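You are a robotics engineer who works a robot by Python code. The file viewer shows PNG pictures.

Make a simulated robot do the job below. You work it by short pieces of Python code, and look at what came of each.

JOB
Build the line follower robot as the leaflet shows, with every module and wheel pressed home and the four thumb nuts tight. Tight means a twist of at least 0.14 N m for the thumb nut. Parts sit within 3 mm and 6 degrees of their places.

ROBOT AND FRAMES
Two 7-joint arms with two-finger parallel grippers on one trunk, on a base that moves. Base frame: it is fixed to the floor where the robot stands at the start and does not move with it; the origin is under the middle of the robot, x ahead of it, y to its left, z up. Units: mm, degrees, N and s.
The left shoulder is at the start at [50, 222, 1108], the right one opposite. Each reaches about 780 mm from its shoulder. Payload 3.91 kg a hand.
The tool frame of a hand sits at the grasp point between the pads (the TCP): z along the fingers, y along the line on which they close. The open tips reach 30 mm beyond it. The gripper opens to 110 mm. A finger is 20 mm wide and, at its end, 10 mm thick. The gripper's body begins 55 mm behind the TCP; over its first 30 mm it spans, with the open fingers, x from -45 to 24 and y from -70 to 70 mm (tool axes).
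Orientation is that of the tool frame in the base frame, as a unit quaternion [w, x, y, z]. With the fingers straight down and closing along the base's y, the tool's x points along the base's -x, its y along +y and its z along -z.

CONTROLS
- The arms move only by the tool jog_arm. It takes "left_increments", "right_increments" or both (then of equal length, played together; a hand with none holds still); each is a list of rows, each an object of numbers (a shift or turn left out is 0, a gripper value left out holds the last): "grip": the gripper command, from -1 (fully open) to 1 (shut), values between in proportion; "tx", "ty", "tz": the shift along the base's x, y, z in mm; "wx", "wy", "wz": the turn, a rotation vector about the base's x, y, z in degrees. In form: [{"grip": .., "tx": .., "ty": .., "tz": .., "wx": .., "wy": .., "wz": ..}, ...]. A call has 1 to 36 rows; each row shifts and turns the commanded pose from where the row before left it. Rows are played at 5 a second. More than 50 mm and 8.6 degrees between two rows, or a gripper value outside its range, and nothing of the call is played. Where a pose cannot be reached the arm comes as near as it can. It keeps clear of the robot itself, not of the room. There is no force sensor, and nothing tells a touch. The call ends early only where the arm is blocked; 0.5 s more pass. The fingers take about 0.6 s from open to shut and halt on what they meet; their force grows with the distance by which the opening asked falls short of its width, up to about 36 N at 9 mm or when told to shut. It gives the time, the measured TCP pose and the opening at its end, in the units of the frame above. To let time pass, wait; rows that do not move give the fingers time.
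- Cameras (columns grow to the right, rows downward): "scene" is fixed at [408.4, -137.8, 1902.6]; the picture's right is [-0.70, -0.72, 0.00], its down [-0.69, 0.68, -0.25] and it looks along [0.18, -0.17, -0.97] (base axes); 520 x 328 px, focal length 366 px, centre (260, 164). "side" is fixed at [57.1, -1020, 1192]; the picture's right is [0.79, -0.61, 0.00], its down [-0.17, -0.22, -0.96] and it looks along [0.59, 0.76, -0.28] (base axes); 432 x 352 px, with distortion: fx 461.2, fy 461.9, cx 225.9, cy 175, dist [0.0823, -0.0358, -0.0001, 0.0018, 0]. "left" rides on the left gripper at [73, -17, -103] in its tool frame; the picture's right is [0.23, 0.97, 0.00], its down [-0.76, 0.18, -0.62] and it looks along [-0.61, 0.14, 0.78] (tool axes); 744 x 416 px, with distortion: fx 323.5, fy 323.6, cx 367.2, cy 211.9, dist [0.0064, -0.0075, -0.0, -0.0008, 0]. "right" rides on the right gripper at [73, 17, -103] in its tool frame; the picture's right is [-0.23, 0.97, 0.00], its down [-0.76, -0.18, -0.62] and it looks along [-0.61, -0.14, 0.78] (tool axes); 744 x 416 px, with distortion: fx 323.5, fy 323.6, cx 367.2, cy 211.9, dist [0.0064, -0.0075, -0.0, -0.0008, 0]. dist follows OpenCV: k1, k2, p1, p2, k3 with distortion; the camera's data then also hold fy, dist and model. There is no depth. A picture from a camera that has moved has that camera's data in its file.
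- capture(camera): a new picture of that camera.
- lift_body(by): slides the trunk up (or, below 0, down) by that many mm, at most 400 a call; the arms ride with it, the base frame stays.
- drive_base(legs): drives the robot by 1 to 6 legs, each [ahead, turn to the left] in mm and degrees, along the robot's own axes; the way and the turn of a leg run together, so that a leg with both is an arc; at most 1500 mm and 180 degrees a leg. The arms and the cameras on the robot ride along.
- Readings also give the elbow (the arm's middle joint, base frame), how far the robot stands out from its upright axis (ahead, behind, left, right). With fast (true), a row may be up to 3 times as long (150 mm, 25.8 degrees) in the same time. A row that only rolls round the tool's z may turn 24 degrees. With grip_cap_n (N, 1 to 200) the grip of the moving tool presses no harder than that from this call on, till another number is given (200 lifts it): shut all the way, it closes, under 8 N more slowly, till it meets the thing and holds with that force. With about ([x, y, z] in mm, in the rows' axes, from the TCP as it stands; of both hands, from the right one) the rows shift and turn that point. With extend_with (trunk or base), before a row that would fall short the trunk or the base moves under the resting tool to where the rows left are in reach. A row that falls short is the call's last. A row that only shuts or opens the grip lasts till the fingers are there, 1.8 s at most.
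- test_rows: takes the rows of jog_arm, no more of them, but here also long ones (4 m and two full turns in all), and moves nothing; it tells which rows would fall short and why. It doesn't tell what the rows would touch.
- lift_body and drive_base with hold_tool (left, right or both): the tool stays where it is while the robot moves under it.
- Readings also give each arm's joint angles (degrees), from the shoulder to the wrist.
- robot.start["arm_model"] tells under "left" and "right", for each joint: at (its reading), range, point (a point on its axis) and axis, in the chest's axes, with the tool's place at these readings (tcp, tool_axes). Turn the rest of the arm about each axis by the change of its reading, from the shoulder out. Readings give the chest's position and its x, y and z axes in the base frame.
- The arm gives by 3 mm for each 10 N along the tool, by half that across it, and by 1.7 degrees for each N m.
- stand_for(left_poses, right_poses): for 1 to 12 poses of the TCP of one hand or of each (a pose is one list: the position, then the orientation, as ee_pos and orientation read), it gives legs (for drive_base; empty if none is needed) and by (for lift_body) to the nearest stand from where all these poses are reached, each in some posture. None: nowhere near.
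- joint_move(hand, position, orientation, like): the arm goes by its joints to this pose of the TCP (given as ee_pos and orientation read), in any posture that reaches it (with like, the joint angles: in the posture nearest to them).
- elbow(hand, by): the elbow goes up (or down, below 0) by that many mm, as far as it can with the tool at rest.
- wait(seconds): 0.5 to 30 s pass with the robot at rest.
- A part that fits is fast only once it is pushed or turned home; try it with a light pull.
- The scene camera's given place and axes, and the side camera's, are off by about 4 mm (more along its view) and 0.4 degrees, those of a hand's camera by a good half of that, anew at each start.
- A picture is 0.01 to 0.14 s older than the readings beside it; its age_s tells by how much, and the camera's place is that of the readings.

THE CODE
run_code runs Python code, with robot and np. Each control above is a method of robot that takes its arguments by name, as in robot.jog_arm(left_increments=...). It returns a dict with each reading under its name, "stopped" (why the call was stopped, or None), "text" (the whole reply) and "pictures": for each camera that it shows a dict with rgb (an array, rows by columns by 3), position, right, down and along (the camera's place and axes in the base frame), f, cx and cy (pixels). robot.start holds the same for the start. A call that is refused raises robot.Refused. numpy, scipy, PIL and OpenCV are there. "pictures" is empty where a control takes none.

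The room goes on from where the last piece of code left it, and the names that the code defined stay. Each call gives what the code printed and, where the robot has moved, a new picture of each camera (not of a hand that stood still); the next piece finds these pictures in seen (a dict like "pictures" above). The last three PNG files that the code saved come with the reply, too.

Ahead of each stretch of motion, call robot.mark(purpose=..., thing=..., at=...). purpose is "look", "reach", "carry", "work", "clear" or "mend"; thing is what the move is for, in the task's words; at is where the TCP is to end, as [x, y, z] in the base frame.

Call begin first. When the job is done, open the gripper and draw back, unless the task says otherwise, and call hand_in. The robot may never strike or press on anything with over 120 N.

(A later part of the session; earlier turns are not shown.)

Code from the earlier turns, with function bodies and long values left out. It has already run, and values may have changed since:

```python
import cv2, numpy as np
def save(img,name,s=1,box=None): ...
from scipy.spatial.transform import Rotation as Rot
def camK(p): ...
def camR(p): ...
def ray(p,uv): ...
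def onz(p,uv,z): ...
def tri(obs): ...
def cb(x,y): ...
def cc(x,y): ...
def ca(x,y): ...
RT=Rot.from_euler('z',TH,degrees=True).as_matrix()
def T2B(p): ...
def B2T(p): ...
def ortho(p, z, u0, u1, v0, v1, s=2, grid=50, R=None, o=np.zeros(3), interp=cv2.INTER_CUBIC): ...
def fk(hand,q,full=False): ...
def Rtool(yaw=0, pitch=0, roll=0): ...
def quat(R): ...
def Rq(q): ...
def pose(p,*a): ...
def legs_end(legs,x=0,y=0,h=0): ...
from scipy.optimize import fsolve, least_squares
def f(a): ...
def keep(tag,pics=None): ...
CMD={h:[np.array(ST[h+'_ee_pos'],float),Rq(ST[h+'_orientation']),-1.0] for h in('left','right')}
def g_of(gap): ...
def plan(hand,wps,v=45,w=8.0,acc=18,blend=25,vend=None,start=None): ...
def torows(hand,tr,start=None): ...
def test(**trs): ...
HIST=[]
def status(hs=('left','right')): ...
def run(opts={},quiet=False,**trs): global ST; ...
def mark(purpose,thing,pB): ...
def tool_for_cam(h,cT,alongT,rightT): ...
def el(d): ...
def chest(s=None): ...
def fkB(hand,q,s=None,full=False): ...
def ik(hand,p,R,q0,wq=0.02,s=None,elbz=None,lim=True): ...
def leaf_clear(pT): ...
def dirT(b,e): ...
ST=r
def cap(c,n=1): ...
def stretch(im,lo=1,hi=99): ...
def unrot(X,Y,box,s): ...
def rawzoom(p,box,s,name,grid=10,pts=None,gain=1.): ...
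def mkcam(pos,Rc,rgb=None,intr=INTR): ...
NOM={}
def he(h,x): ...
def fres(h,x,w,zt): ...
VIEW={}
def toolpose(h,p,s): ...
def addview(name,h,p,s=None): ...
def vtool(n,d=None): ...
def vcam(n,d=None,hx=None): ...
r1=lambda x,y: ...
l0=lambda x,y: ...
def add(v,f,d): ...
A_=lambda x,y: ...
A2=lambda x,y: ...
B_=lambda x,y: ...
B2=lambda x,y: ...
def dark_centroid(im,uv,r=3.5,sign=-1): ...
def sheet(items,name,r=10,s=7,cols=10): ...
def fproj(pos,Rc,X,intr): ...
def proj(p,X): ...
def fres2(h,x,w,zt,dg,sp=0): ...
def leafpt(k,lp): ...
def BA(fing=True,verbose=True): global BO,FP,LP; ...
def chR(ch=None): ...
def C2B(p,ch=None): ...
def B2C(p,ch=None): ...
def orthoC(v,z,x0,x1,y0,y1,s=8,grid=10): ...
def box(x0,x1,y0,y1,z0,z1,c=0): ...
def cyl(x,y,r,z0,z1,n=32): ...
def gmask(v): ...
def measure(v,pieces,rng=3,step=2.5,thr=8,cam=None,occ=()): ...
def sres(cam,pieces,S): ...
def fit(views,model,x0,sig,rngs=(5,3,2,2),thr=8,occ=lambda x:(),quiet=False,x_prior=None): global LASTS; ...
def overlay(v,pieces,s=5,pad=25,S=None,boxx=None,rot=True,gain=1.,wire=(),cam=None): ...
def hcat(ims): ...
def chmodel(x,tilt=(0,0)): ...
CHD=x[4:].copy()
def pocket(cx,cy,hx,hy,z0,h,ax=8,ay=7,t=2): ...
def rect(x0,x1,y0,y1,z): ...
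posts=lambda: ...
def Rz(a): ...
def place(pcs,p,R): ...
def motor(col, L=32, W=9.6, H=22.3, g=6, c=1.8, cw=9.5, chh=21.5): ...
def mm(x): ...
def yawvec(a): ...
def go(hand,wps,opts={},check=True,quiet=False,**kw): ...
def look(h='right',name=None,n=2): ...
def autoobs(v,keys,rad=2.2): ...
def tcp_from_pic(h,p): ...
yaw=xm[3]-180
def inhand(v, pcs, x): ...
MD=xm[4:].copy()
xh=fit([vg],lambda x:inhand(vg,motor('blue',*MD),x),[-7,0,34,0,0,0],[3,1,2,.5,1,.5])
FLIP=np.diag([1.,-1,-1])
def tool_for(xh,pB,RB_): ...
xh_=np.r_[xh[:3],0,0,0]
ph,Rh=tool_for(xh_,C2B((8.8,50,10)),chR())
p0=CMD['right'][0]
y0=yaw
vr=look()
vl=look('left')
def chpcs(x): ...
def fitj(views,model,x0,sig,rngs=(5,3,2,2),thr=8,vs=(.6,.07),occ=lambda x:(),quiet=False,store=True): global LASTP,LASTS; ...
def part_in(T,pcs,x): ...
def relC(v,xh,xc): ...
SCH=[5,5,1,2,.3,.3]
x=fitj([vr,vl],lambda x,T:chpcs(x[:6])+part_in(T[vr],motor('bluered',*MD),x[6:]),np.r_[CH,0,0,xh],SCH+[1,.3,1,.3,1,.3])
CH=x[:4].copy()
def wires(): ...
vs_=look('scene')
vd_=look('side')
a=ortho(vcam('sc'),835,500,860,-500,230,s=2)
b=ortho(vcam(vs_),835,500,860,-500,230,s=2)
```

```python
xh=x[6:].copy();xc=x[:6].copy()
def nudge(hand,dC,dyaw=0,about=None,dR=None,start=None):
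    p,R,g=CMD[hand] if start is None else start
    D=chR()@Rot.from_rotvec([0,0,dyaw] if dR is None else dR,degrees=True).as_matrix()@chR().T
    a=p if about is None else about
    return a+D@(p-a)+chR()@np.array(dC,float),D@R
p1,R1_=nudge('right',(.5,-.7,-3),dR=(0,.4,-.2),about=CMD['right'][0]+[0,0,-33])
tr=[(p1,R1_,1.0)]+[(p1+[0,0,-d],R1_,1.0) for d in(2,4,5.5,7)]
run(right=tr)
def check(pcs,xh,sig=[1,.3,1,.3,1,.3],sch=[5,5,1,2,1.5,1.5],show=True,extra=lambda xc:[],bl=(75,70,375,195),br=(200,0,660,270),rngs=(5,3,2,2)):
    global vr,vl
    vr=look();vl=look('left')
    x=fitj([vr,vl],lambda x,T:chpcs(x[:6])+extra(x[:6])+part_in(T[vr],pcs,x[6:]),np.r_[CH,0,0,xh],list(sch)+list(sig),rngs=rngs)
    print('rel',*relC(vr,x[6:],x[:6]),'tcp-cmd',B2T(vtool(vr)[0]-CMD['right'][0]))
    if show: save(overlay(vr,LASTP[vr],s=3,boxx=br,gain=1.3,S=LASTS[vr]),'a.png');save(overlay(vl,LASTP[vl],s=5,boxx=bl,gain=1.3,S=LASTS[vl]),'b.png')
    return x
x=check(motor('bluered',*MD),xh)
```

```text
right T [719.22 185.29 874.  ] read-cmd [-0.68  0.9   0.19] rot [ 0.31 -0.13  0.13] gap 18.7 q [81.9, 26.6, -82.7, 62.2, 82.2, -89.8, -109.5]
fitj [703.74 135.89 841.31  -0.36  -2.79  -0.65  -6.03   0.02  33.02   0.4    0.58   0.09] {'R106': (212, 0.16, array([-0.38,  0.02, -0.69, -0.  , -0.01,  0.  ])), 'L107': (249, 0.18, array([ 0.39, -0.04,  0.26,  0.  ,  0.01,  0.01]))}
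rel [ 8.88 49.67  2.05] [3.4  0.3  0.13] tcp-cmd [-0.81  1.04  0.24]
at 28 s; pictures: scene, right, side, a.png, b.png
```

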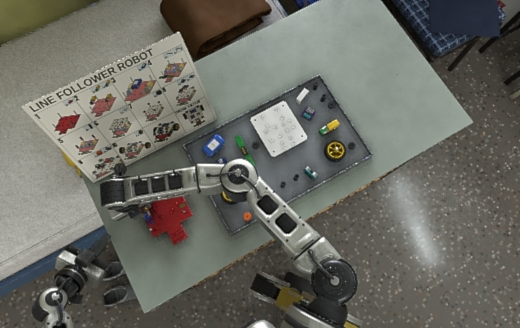

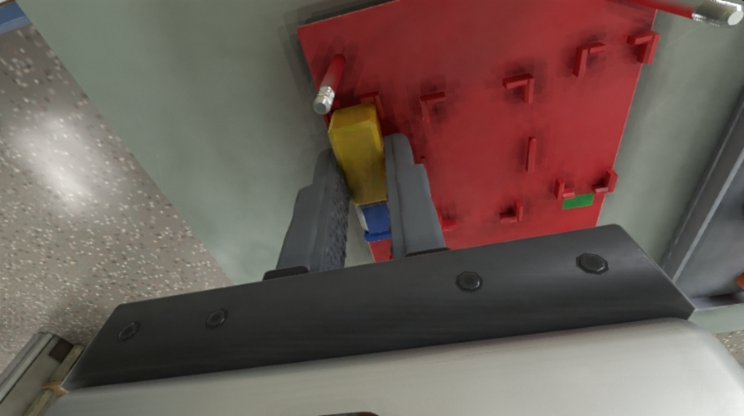

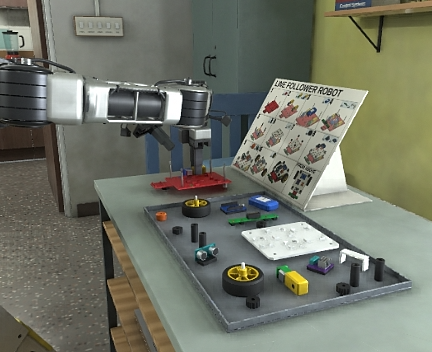

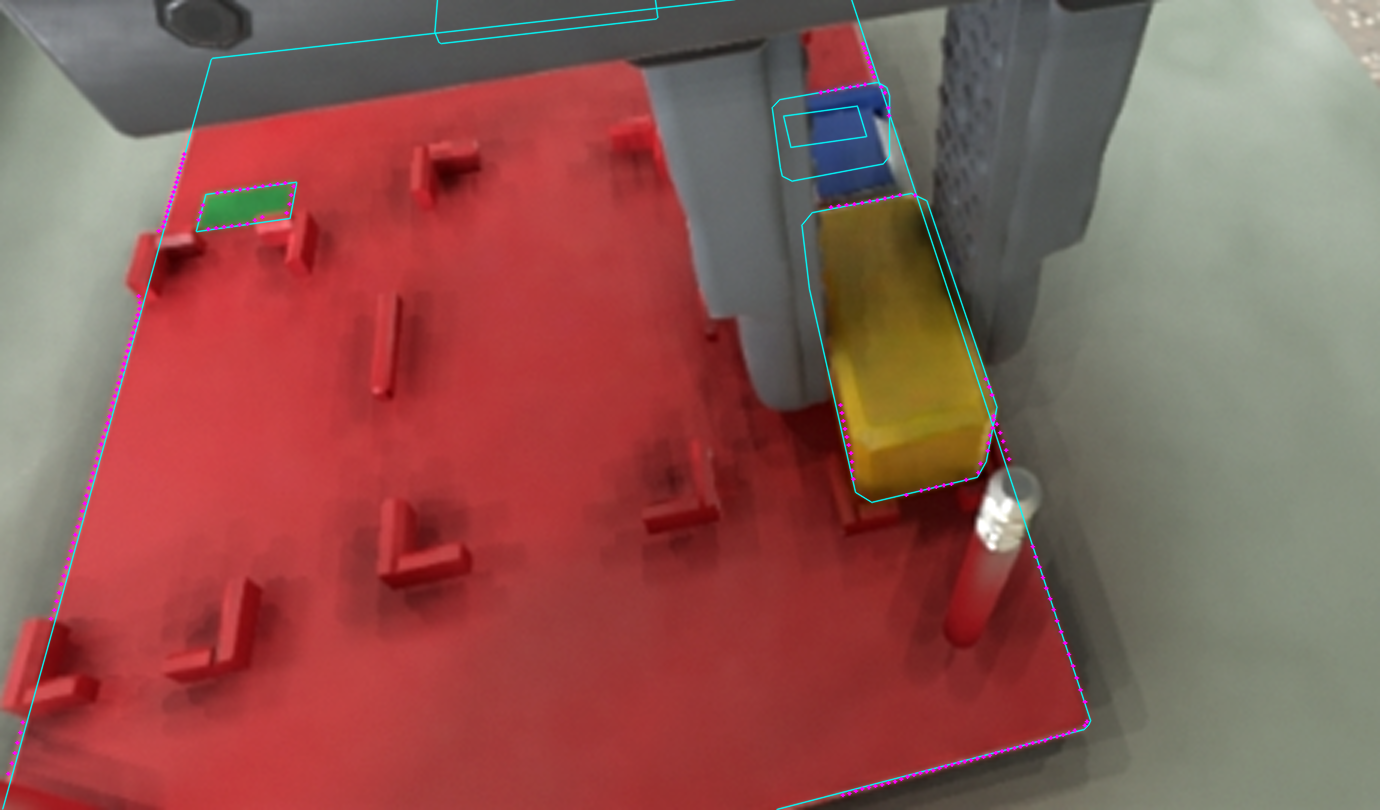

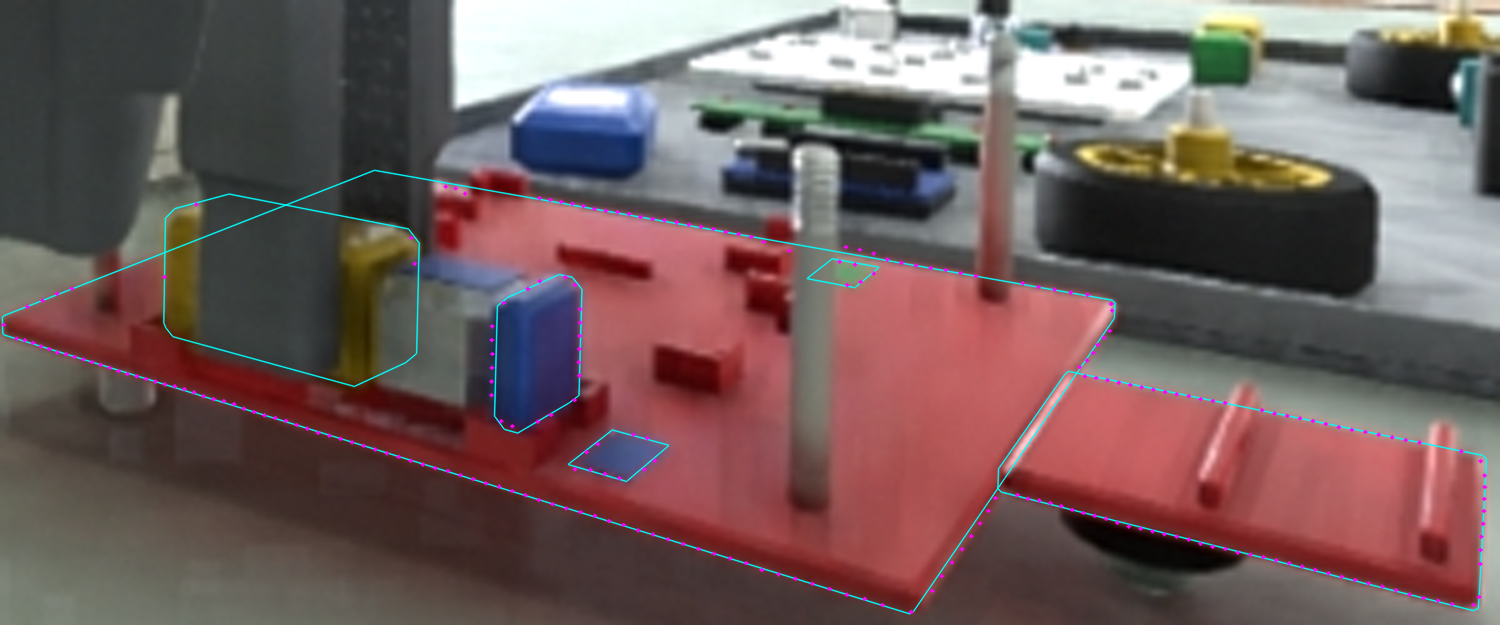

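```python
CH=np.array([704.1,135.0,840.35,-0.25])
def RtoolC(yaw=0,pitch=0,roll=0): return chR()@RT.T@Rtool(yaw,pitch,roll)
RLt=RtoolC(0,50)
tipC=np.array([-82.5,0,-6.3]);pLt=C2B(tipC)-30*RLt[:,2];pLpre=pLt-45*RLt[:,2]+[0,0,12]
print(B2T(pLt),B2T(pLpre))
qL=np.array(ST['left_joint angles'])
for ez in(1100,1140):
    qLt,e=ik('left',pLpre,RLt,np.array([97,-6,-118,91,43,-48,91.]),elbz=ez);print(qLt,e,ik('left',pLt,RLt,qLt)[0])
qLt,e=ik('left',pLpre,RLt,np.array([97,-6,-118,91,43,-48,91.]),elbz=1110)
for t in np.linspace(0,1,11):
    P,R,pts=fkB('left',qL+(qLt-qL)*t,full=True)
    a=np.array(ST['left_ee_pos']);d=(pLpre-a)/np.linalg.norm(pLpre-a);off=(P-a)-d*((P-a)@d)
    print(round(t,1),B2T(P).round(),'tip',B2T(P+30*R[:,2]).round(),'z',B2T(R[:,2]),'y',B2T(R[:,1]),round(np.linalg.norm(off)))
```

```text
[598.62 135.46 853.33] [564.15 135.61 894.26]
[  90.31    2.65 -107.28  107.35   31.99  -64.21   90.41] 0.004439679577641776 [  85.35   -1.35 -110.19   95.72   28.74  -57.69   88.99]
[  98.45   -0.44 -114.13  107.35   34.28  -59.29   98.94] 0.005341957954335095 [  92.6    -4.53 -117.23   95.72   31.05  -53.62   97.55]
0.0 [669. 308. 915.] tip [684. 292. 895.] z [ 0.5  -0.56 -0.66] y [0.83 0.54 0.17] 0
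0.1 [686. 267. 933.] tip [704. 249. 917.] z [ 0.59 -0.59 -0.55] y [0.78 0.59 0.2 ] 42
0.2 [697. 232. 950.] tip [717. 214. 937.] z [ 0.67 -0.6  -0.43] y [0.72 0.66 0.19] 75
0.3 [701. 202. 963.] tip [723. 185. 953.] z [ 0.74 -0.58 -0.35] y [0.66 0.74 0.15] 100
0.4 [701. 179. 971.] tip [724. 163. 962.] z [ 0.79 -0.53 -0.29] y [0.58 0.81 0.1 ] 114
0.5 [694. 161. 971.] tip [720. 147. 963.] z [ 0.84 -0.47 -0.27] y [0.49 0.87 0.03] 119
0.6 [683. 148. 964.] tip [709. 137. 956.] z [ 0.87 -0.39 -0.29] y [ 0.4   0.92 -0.04] 113
0.7 [664. 139. 951.] tip [691. 130. 941.] z [ 0.89 -0.3  -0.35] y [ 0.29  0.95 -0.08] 98
0.8 [638. 134. 933.] tip [664. 128. 920.] z [ 0.87 -0.21 -0.44] y [ 0.19  0.98 -0.09] 73
0.9 [605. 132. 913.] tip [630. 129. 897.] z [ 0.83 -0.11 -0.54] y [ 0.09  0.99 -0.07] 40
1.0 [564. 136. 894.] tip [587. 136. 875.] z [ 0.77 -0.   -0.64] y [0. 1. 0.] 0
at 28 s; pictures: none, as the robot has not moved
```

```python
def ikw(hand,w,q0,ez):
    def res(q):
        pts=fkB(hand,np.r_[q,q0[4:]],full=True)[2];return np.r_[pts[5]-w,.3*(pts[3][2]-ez)]
    return np.r_[least_squares(res,q0[:4]).x,q0[4:]]
qv=ikw('left',T2B((400,270,1060)),(qL+qLt)/2,1100);qv[4:]=(-5,5,96);print(qv)
def bez(q0,qv,q1,n):
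    c=2*qv-(q0+q1)/2;t=np.linspace(0,1,n+1)[1:,None];return (1-t)**2*q0+2*t*(1-t)*c+t*t*q1
Q=bez(qL,qv,qLt,12)
e0=CMD['left'][0]-fkB('left',qL)[0]
wps=[]
for i,q in enumerate(Q):
    P,R=fkB('left',q);t=(i+1)/len(Q);wps.append((P+e0*(1-t),R,1+(g_of(64)-1)*t));print(B2T(P+30*R[:,2]).round(),q.round())
wps[-1]=(pLpre,RLt,g_of(64))
trL=plan('left',wps,blend=10);print(len(trL))
print(test(left=trL)['text'])
```

```text
[ 89.71  29.04 -98.53 115.44  -5.     5.    96.  ]
[650. 239. 916.] [  89.   15. -103.   64.  -31.   44.  100.]
[614. 194. 945.] [  89.   20. -101.   78.  -26.   37.   99.]
[580. 156. 975.] [  89.   24. -100.   91.  -21.   30.   98.]
[ 552.  126. 1002.] [ 89.  27. -99. 101. -16.  22.  97.]
[ 531.  103. 1021.] [ 90.  29. -99. 109. -11.  14.  97.]
[ 520.   88. 1030.] [ 90.  29. -99. 115.  -5.   5.  96.]
[ 520.   79. 1029.] [ 90.  28. -99. 119.   1.  -5.  95.]
[ 528.   77. 1014.] [  90.   25. -100.  121.    7.  -15.   95.]
[543.  80. 988.] [  91.   22. -102.  121.   13.  -26.   94.]
[560.  91. 952.] [  91.   16. -104.  119.   19.  -38.   94.]
[576. 110. 912.] [  92.   10. -106.  114.   26.  -50.   93.]
[587. 136. 875.] [  92.    2. -109.  107.   33.  -63.   92.]
17
every row is in reach
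at 28 s; pictures: scene, side
```

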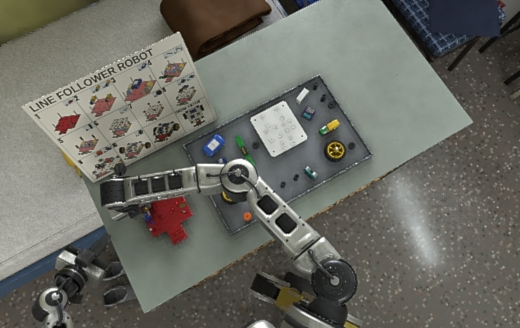

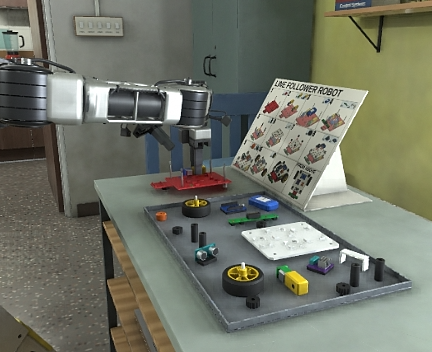

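```python
qv=ikw('left',T2B((390,335,1030)),(qL+qLt)/2,1095);qv[4:]=(-5,3,96)
Q=bez(qL,qv,qLt,12);wps=[]
for i,q in enumerate(Q):
    P,R=fkB('left',q);t=(i+1)/len(Q);wps.append((P+e0*(1-t),R,1+(g_of(64)-1)*np.clip((t-.4)/.6,0,1)));print(B2T(P+30*R[:,2]).round(),end='')
wps[-1]=(pLpre,RLt,g_of(64))
trL=plan('left',wps,blend=10)
pr_,Rr_,_=CMD['right'];trR=[(pr_+[0,0,d],Rr_,1.0) for d in(1,2.2,3.2)]
t=test(left=trL,right=trR)['text'];print(t)
assert 'every row' in t
mark('reach','chassis tongue, to hold the chassis level',pLt)
run(left=trL,right=trR)
x=check(motor('bluered',*MD),xh,bl=(150,40,600,300))
```

```text
[649. 278. 903.][616. 259. 920.][588. 238. 940.][567. 219. 959.][553. 202. 974.][546. 188. 982.][547. 177. 982.][552. 168. 971.][561. 160. 952.][572. 153. 927.][581. 145. 899.][587. 136. 875.]every row is in reach
left T [563.91 138.13 894.2 ] read-cmd [-0.24  2.52 -0.06] rot [0.01 0.02 0.25] gap 63.8 q [111.3, -8.0, -125.3, 107.4, 35.6, -50.4, 115.2]
right T [720.47 184.48 877.4 ] read-cmd [0.57 0.09 0.39] rot [ 0.18 -0.03  0.11] gap 18.7 q [81.8, 26.7, -82.7, 62.3, 82.1, -89.8, -109.5]
fitj [704.64 135.46 840.1   -0.35  -0.11   0.1   -6.26   0.13  33.26   0.32   0.12  -0.07] {'R108': (231, 0.2, array([ 0.59,  0.45, -0.28, -0.  , -0.05,  0.01])), 'L109': (205, 0.17, array([-0.6 , -0.46,  0.38,  0.  ,  0.04, -0.02]))}
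rel [ 8.72 49.82  2.96] [0.57 0.03 0.25] tcp-cmd [ 0.17  0.87 -0.83]
at 31 s; pictures: scene, left, side, a.png
```

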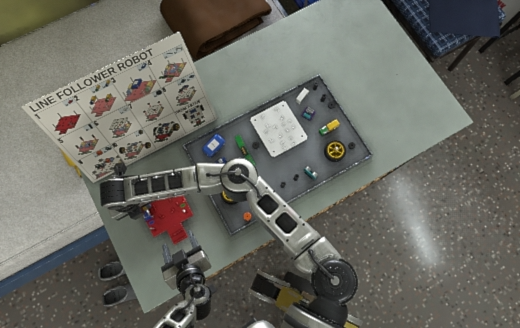

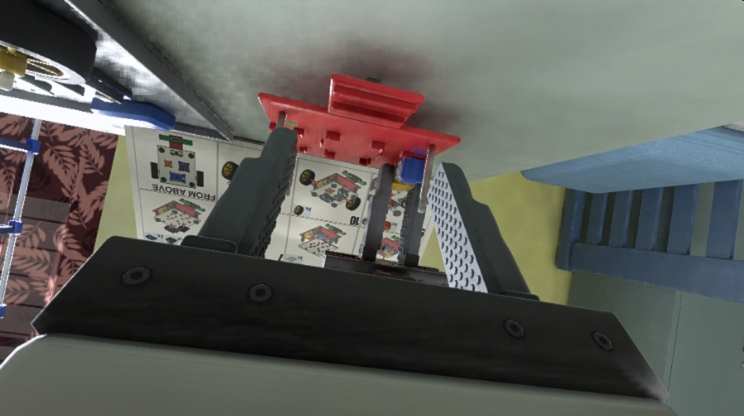

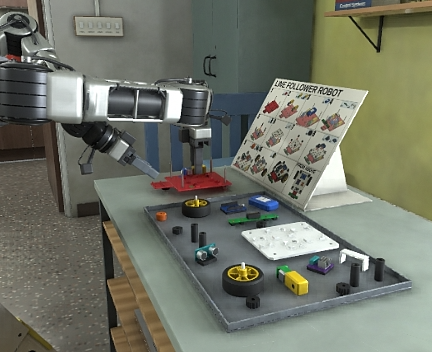

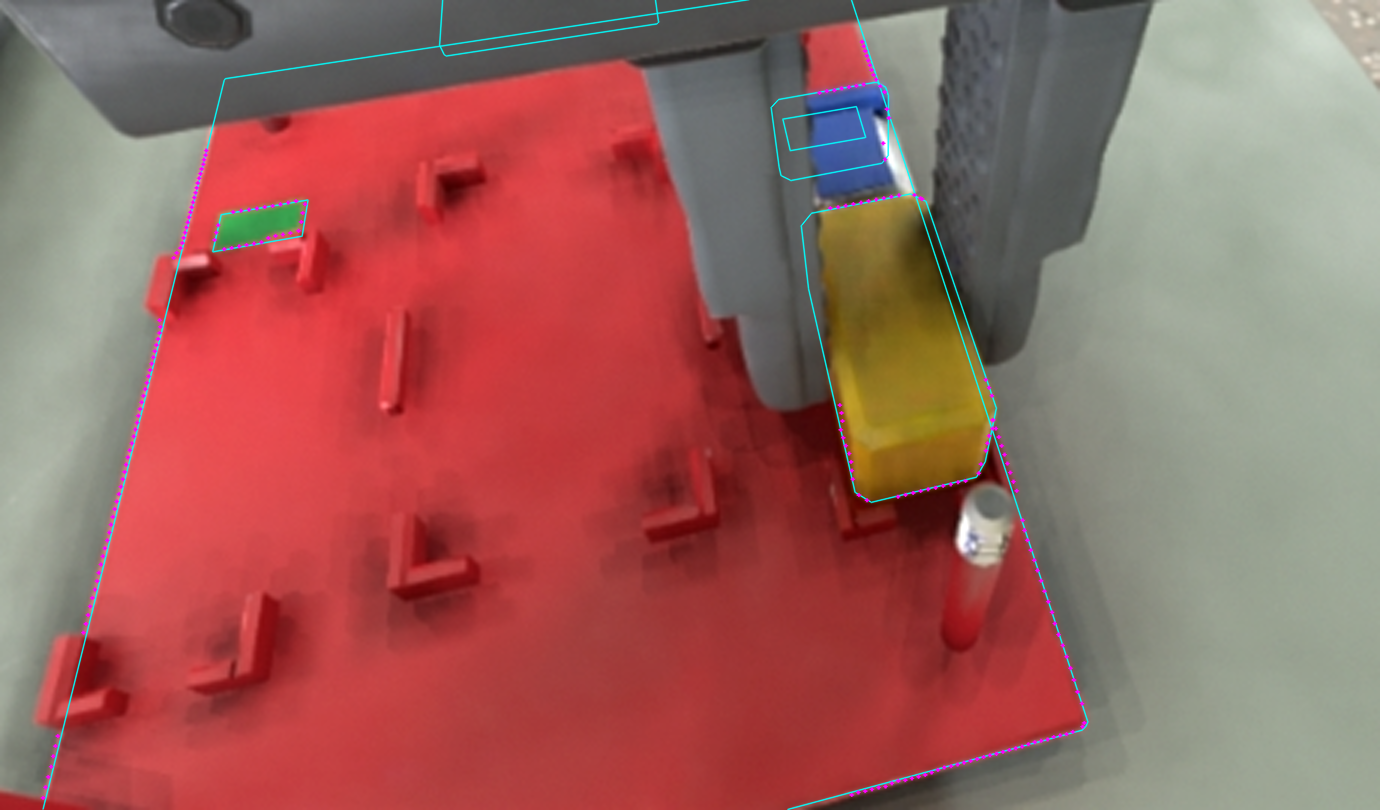

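```python
CH=x[:4].copy();xh=x[6:].copy()
def goal(hand,v,pB,RB_):
    """command that brings the hand (as seen in view v) to the true pose pB,RB_"""
    P,R=vtool(v);pc,Rc,_=VIEW[v]['cmd'];return pB-(P-pc),(R@Rc.T).T@RB_
RLt=RtoolC(0,50);pLt=C2B(tipC)-30*RLt[:,2]
pg,Rg=goal('left',vl,pLt,RLt);print(B2T(pg-pLt),Rot.from_matrix(Rg@RLt.T).as_rotvec(degrees=True))
tr=plan('left',[(pg-12*RLt[:,2]+[0,0,5],Rg,None),(pg,Rg,g_of(56))],v=20,acc=10,blend=8)
tr+=[(pg,Rg,1.0)]
run(left=tr)
x=check(motor('bluered',*MD),xh,bl=(150,40,600,300))
```

```text
[ 1.39 -1.56  0.27] [-0.06 -0.11 -0.19]
left T [599.89 134.96 853.  ] read-cmd [-0.67  0.41 -0.35] rot [-0.17  0.07 -0.08] gap 43.4 q [98.4, -8.4, -124.1, 95.1, 31.5, -48.8, 106.4]
fitj [704.43 135.03 840.26  -0.33  -0.42   0.03  -6.15   0.18  33.1    0.5    0.5   -0.14] {'R110': (230, 0.18, array([ 0.25,  0.34, -0.31,  0.01, -0.03, -0.01])), 'L111': (99, 0.23, array([-0.25, -0.33,  0.25, -0.01,  0.02, -0.  ]))}
rel [ 8.79 50.    3.05] [ 1.06 -0.26  0.3 ] tcp-cmd [-0.09  0.68 -1.01]
at 33 s; pictures: scene, left, side, a.png
```

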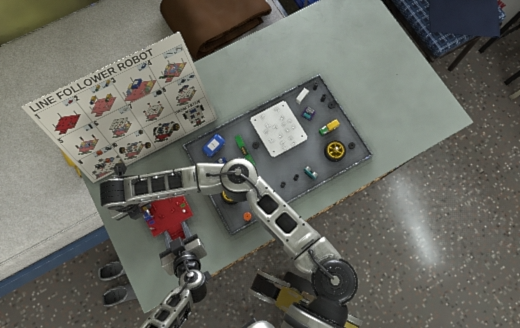

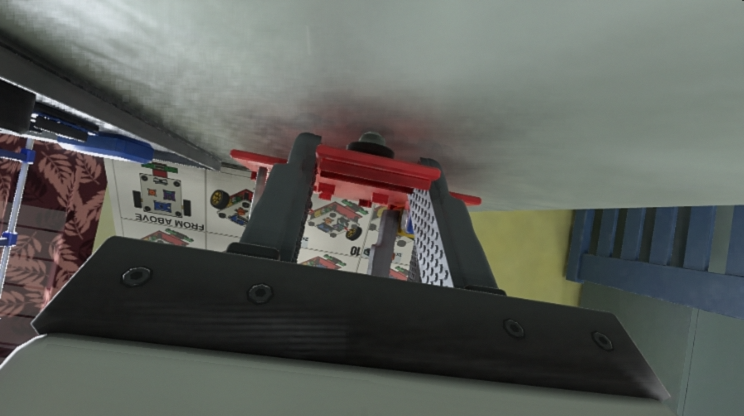

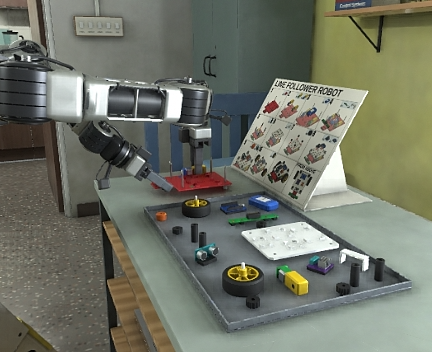

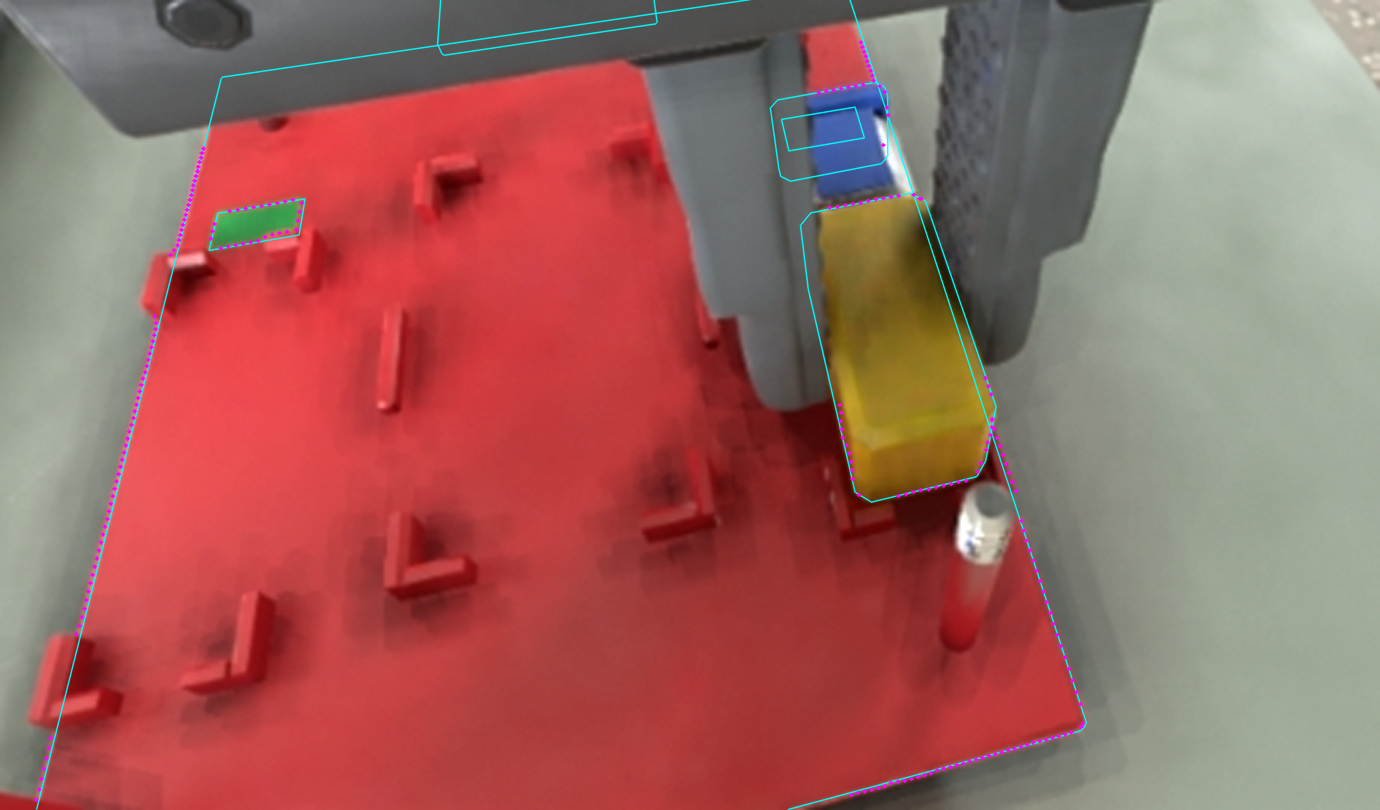

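```python
def line(hand,d,n,g=None,start=None):
    p,R,g0=CMD[hand] if start is None else start;t=np.arange(1,n+1)/n
    return [(p+np.array(d,float)*k,R,g0 if g is None else g) for k in t]
mark('work','blue motor',CMD['right'][0]+[0,0,-3])
run(right=line('right',(0,0,-9),5))
x=check(motor('bluered',*MD),xh,bl=(150,40,600,300))
```

```text
right T [720.51 185.11 875.8 ] read-cmd [0.61 0.72 7.79] rot [-0.16 -0.07  0.24] gap 18.7 q [81.4, 26.3, -82.8, 61.7, 81.7, -89.6, -109.6]
fitj [704.65 134.84 840.53  -0.33  -0.35   0.08  -6.14   0.21  33.13   0.5    0.77  -0.22] {'R112': (221, 0.18, array([ 0.09,  0.66, -0.93,  0.03, -0.08, -0.02])), 'L113': (100, 0.24, array([-0.09, -0.64,  0.66, -0.02,  0.05,  0.  ]))}
rel [ 9.04 49.73  1.29] [ 0.71 -0.79  0.37] tcp-cmd [0.26 0.41 6.62]
at 34 s; pictures: scene, side, a.png
```

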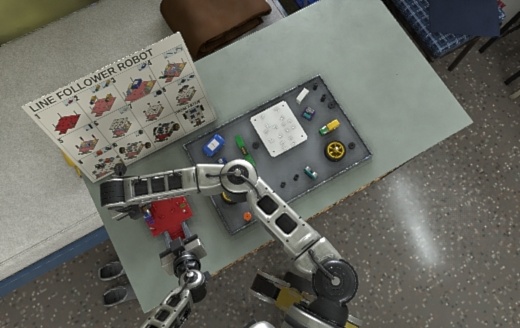

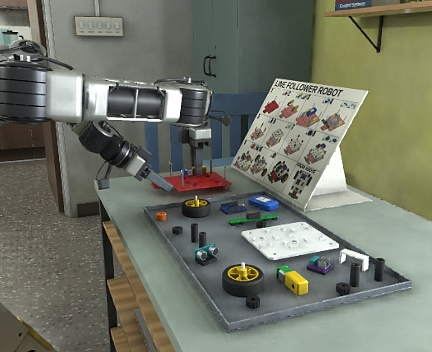

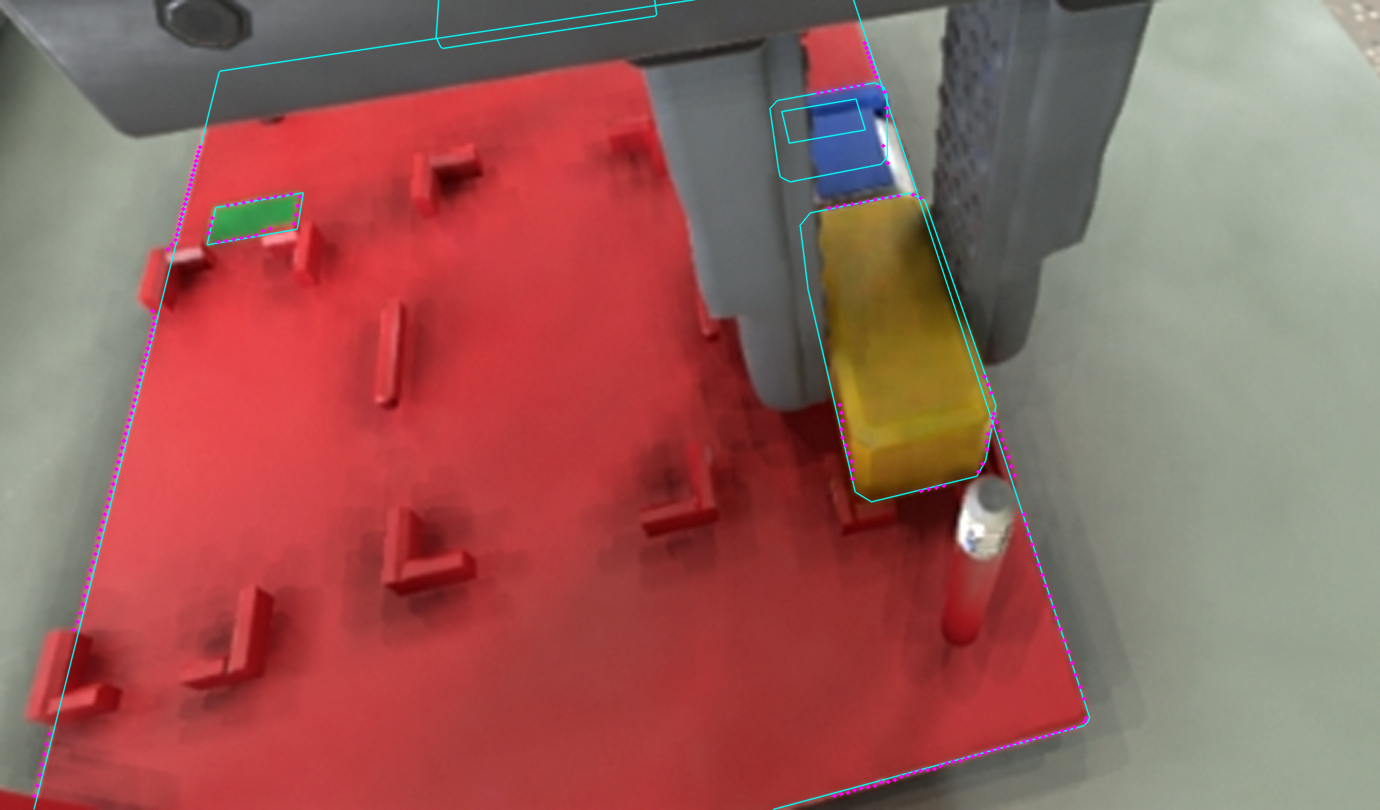

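```python
xh=x[6:].copy()
run(right=line('right',(0,0,-3.5),2))
x=check(motor('bluered',*MD),xh,sig=[.3,.1,.3,.1,.2,.1],show=False);v1=(vr,vl)
run(right=line('right',(0,0,13),4))
x=check(motor('bluered',*MD),xh,sig=[.3,.1,.3,.1,.2,.1],show=False)
save(np.vstack([np.rot90(VIEW[k]['rgb'][165:250,300:490],2) for k in('L111','L113',v1[1],vl)]),'a.png',4.5)
```

```text
right T [720.49 185.21 875.7 ] read-cmd [ 0.58  0.81 11.19] rot [-0.26 -0.2   0.24] gap 18.7 q [81.4, 26.2, -82.8, 61.5, 81.6, -89.6, -109.7]
fitj [704.72 134.87 840.55  -0.32  -0.52   0.04  -6.14   0.24  33.15   0.52   0.76  -0.24] {'R114': (225, 0.19, array([ 0.08,  0.65, -0.95,  0.03, -0.06, -0.02])), 'L115': (99, 0.24, array([-0.08, -0.64,  0.66, -0.02,  0.03,  0.  ]))}
rel [ 9.04 49.68  1.26] [ 0.81 -0.81  0.39] tcp-cmd [0.28 0.47 9.99]
right T [720.72 183.92 875.6 ] read-cmd [ 0.82 -0.47 -1.91] rot [-0.12 -0.41  0.13] gap 18.7 q [81.4, 26.7, -82.5, 62.5, 81.6, -89.7, -109.3]
fitj [704.71 134.84 840.86  -0.42  -0.25   0.02  -6.14   0.21  33.11   0.52   0.78  -0.23] {'R116': (223, 0.18, array([ 0.15,  0.34, -0.77,  0.02, -0.04, -0.01])), 'L117': (99, 0.24, array([-0.15, -0.33,  0.41, -0.02,  0.02,  0.01]))}
rel [ 9.03 49.75  1.13] [ 0.7  -0.83  0.41] tcp-cmd [ 0.33  0.36 -2.63]
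at 36 s; pictures: scene, side, a.png
```

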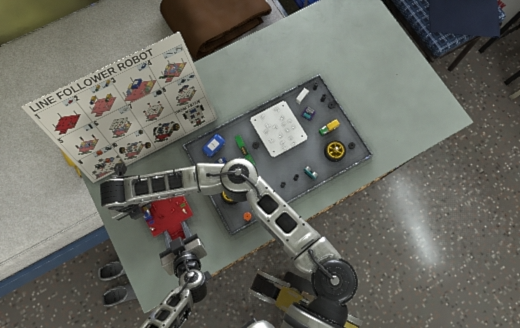

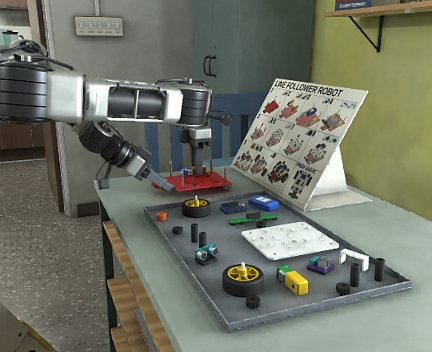

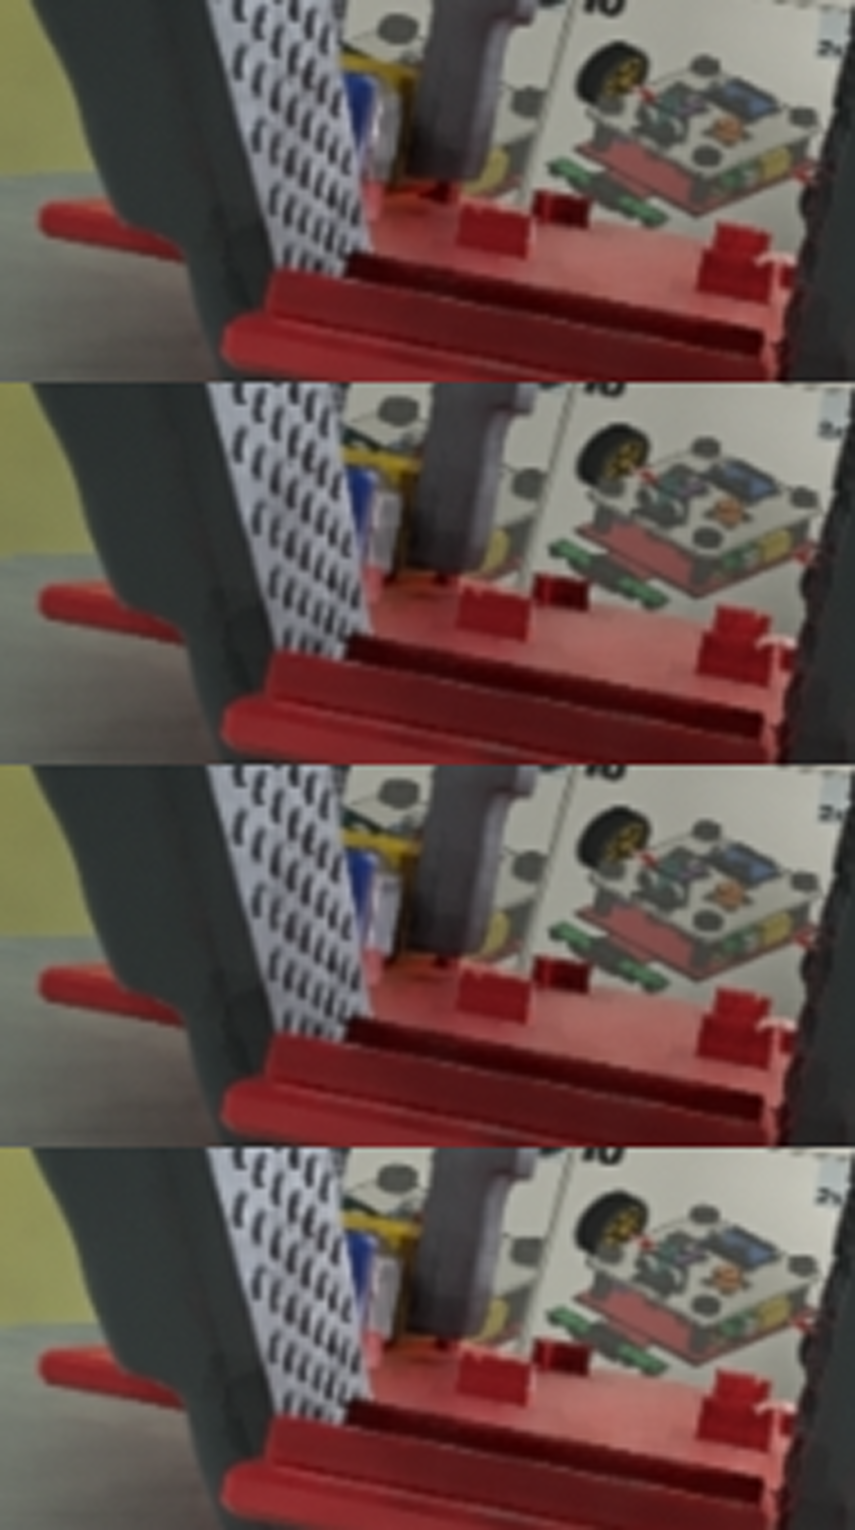

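```python
CH=np.array([704.6,134.9,840.4,-0.33])
def mg(x): return place(motor('green',*MD),T2B(x[:3]),RT@Rz(x[3]))
vs_=look('scene');vd_=look('side')
xg=fit([vs_,vd_,'R1','R0'],mg,[663.5,-412,823.5,272],[3,3,.7,4],rngs=(3,2,2))
gT=np.array([xg[0],xg[1],0])+7*yawvec(xg[3]);yaw=xg[3]-180
hov=T2B(gT+[0,0,900])
p0,R0_,_=CMD['right']
def release(hand,dz,gap,n=3):
    p,R,g=CMD[hand];p=p+[0,0,dz];return [(p,R,g)]*(1 if dz else 0)+[(p,R,g_of(gap))]*n
tr=release('right',-2,30,2)
mark('clear','blue motor',p0+[0,0,60])
tr+=plan('right',[(p0+[0,0,70],None,None),(T2B((690,-150,950)),Rtool(135),g_of(40)),(hov+[0,0,40],Rtool(yaw)),(hov,Rtool(yaw))],start=tr[-1],blend=28)
t=test(right=tr)['text'];print(t,len(tr));assert 'every row' in t
mark('reach','green motor',T2B(gT+[0,0,857]))
run(right=tr)
v=look()
xg=fit([v],mg,xg,[3,3,.4,5])
save(overlay(v,mg(xg),s=5,pad=40,S=LASTS[v]),'a.png')
```

```text
fit [ 663.53 -414.14  824.33  270.93] {'S118': (15, 0.74), 'D119': (26, 0.38), 'R1': (56, 0.46), 'R0': (2, 0.59)}
every row is in reach 21
right T [ 664.51 -421.46  898.7 ] read-cmd [ 0.87 -0.32 -1.3 ] rot [ 0.    0.   -0.04] gap 40.6 q [83.9, 117.2, -91.5, 88.8, 93.0, -83.0, -84.4]
fit [ 663.86 -413.96  823.75  271.55] {'R120': (90, 0.05)}
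at 41 s; pictures: scene, right, side, a.png
```

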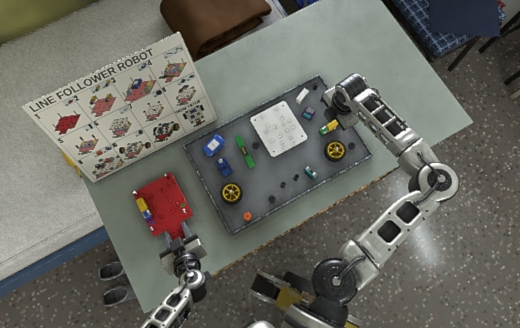

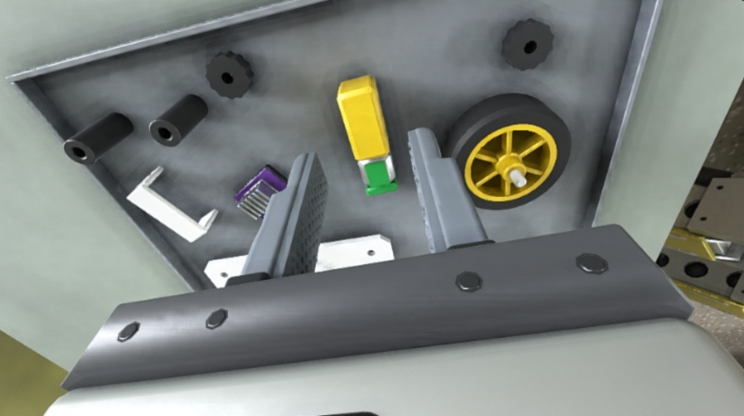

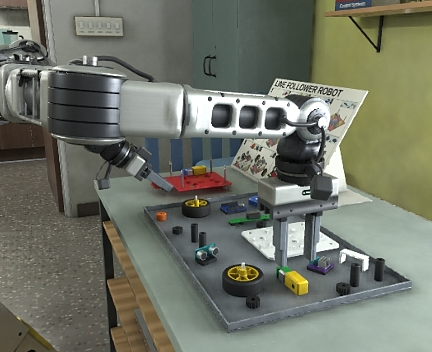

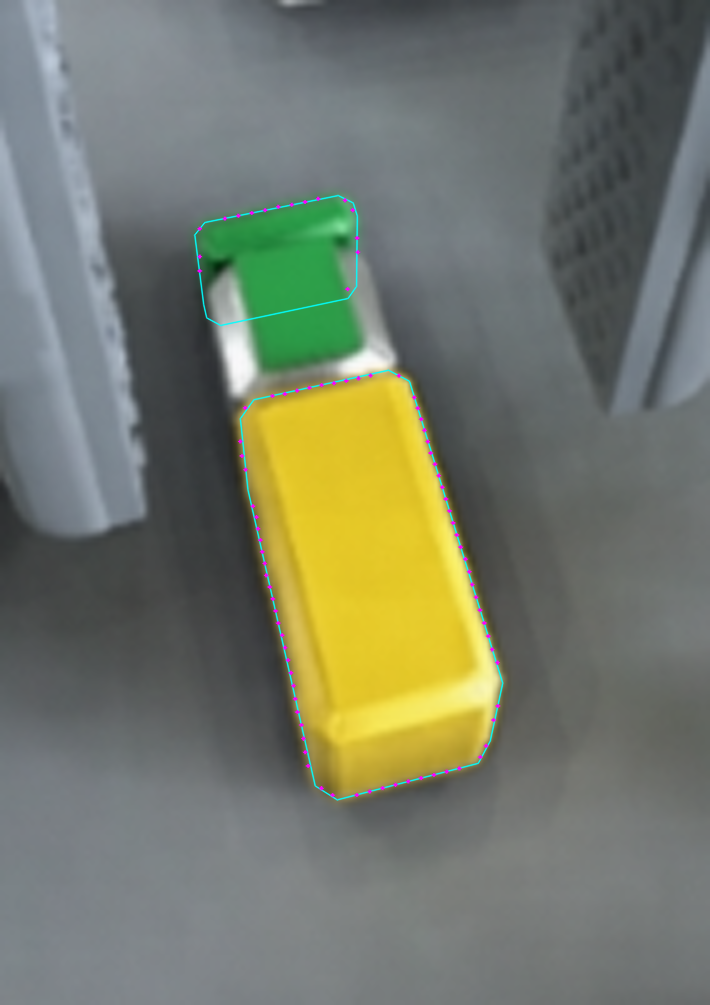

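```python
VG=v
def descend_grip(v,gB,RB_,gap,opts={},hand='right',vv=25):
    P,R=vtool(v);off=P-VIEW[v]['cmd'][0];pg=gB-off*[1,1,.6]
    tr=plan(hand,[(pg,RB_,g_of(gap))],v=vv,acc=12)+[(pg,RB_,1.0)]
    return run(opts,**{hand:tr})
gT=np.array([xg[0],xg[1],0])+7*yawvec(xg[3]);yaw=xg[3]-180
descend_grip(v,T2B(gT+[0,0,857.5]),Rtool(yaw),34)
assert 17<ST['right_finger_gap']<21
vg=look();xh=fit([vg],lambda x:inhand(vg,motor('green',*MD),x),[-6.5,0,33.3,0,0,0],[3,1,1,.5,1,.5])
ph,Rh=tool_for(np.r_[xh[:3],0,0,0],C2B((9,-50,10)),chR())
p0=CMD['right'][0]
mark('carry','green motor',ph-[0,0,9])
go('right',[(p0+[0,0,70],None),(T2B((690,-150,945)),Rtool(135)),(ph+[0,0,52],Rh),(ph,Rh)],blend=22,vend=10)
def onC(pcs,p,yaw,xc):
    Rc=chR(xc[:4])@Rot.from_rotvec([xc[4],xc[5],0],degrees=True).as_matrix();return place(pcs,T2B(xc[:3])+Rc@np.array(p,float),Rc@Rz(yaw))
x=check(motor('greenred',*MD),xh,sig=[1,.3,.4,.3,.6,.3],sch=[3,3,.6,1,.4,.3],br=(200,0,660,270))
```

```text
right T [ 663.78 -421.03  858.3 ] read-cmd [ 0.49  0.12 -0.23] rot [-0.09  0.07  0.08] gap 18.6 q [83.4, 115.8, -99.0, 87.8, 93.6, -75.3, -85.0]
fit [-6.41 -0.04 33.29 -0.15  0.35  0.21] {'R121': (59, 0.2)}
right T [721.17  84.07 882.5 ] read-cmd [ 1.45 -0.7  -1.19] rot [ 0.11  0.01 -0.26] gap 18.6 q [81.4, 46.4, -82.9, 83.2, 84.0, -90.2, -107.8]
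fitj [705.4  134.84 840.36  -0.11  -0.32  -0.03  -6.24   0.18  32.97   0.01   0.37   0.04] {'R122': (258, 0.16, array([-0.19,  0.98, -0.23,  0.  , -0.02, -0.01])), 'L123': (88, 0.28, array([ 0.16, -0.95,  0.27,  0.01,  0.01, -0.  ]))}
rel [  9.09 -49.73   8.42] [ 0.39 -0.36 -0.54] tcp-cmd [ 0.9   0.45 -1.65]
at 46 s; pictures: scene, right, side, a.png, b.png
```

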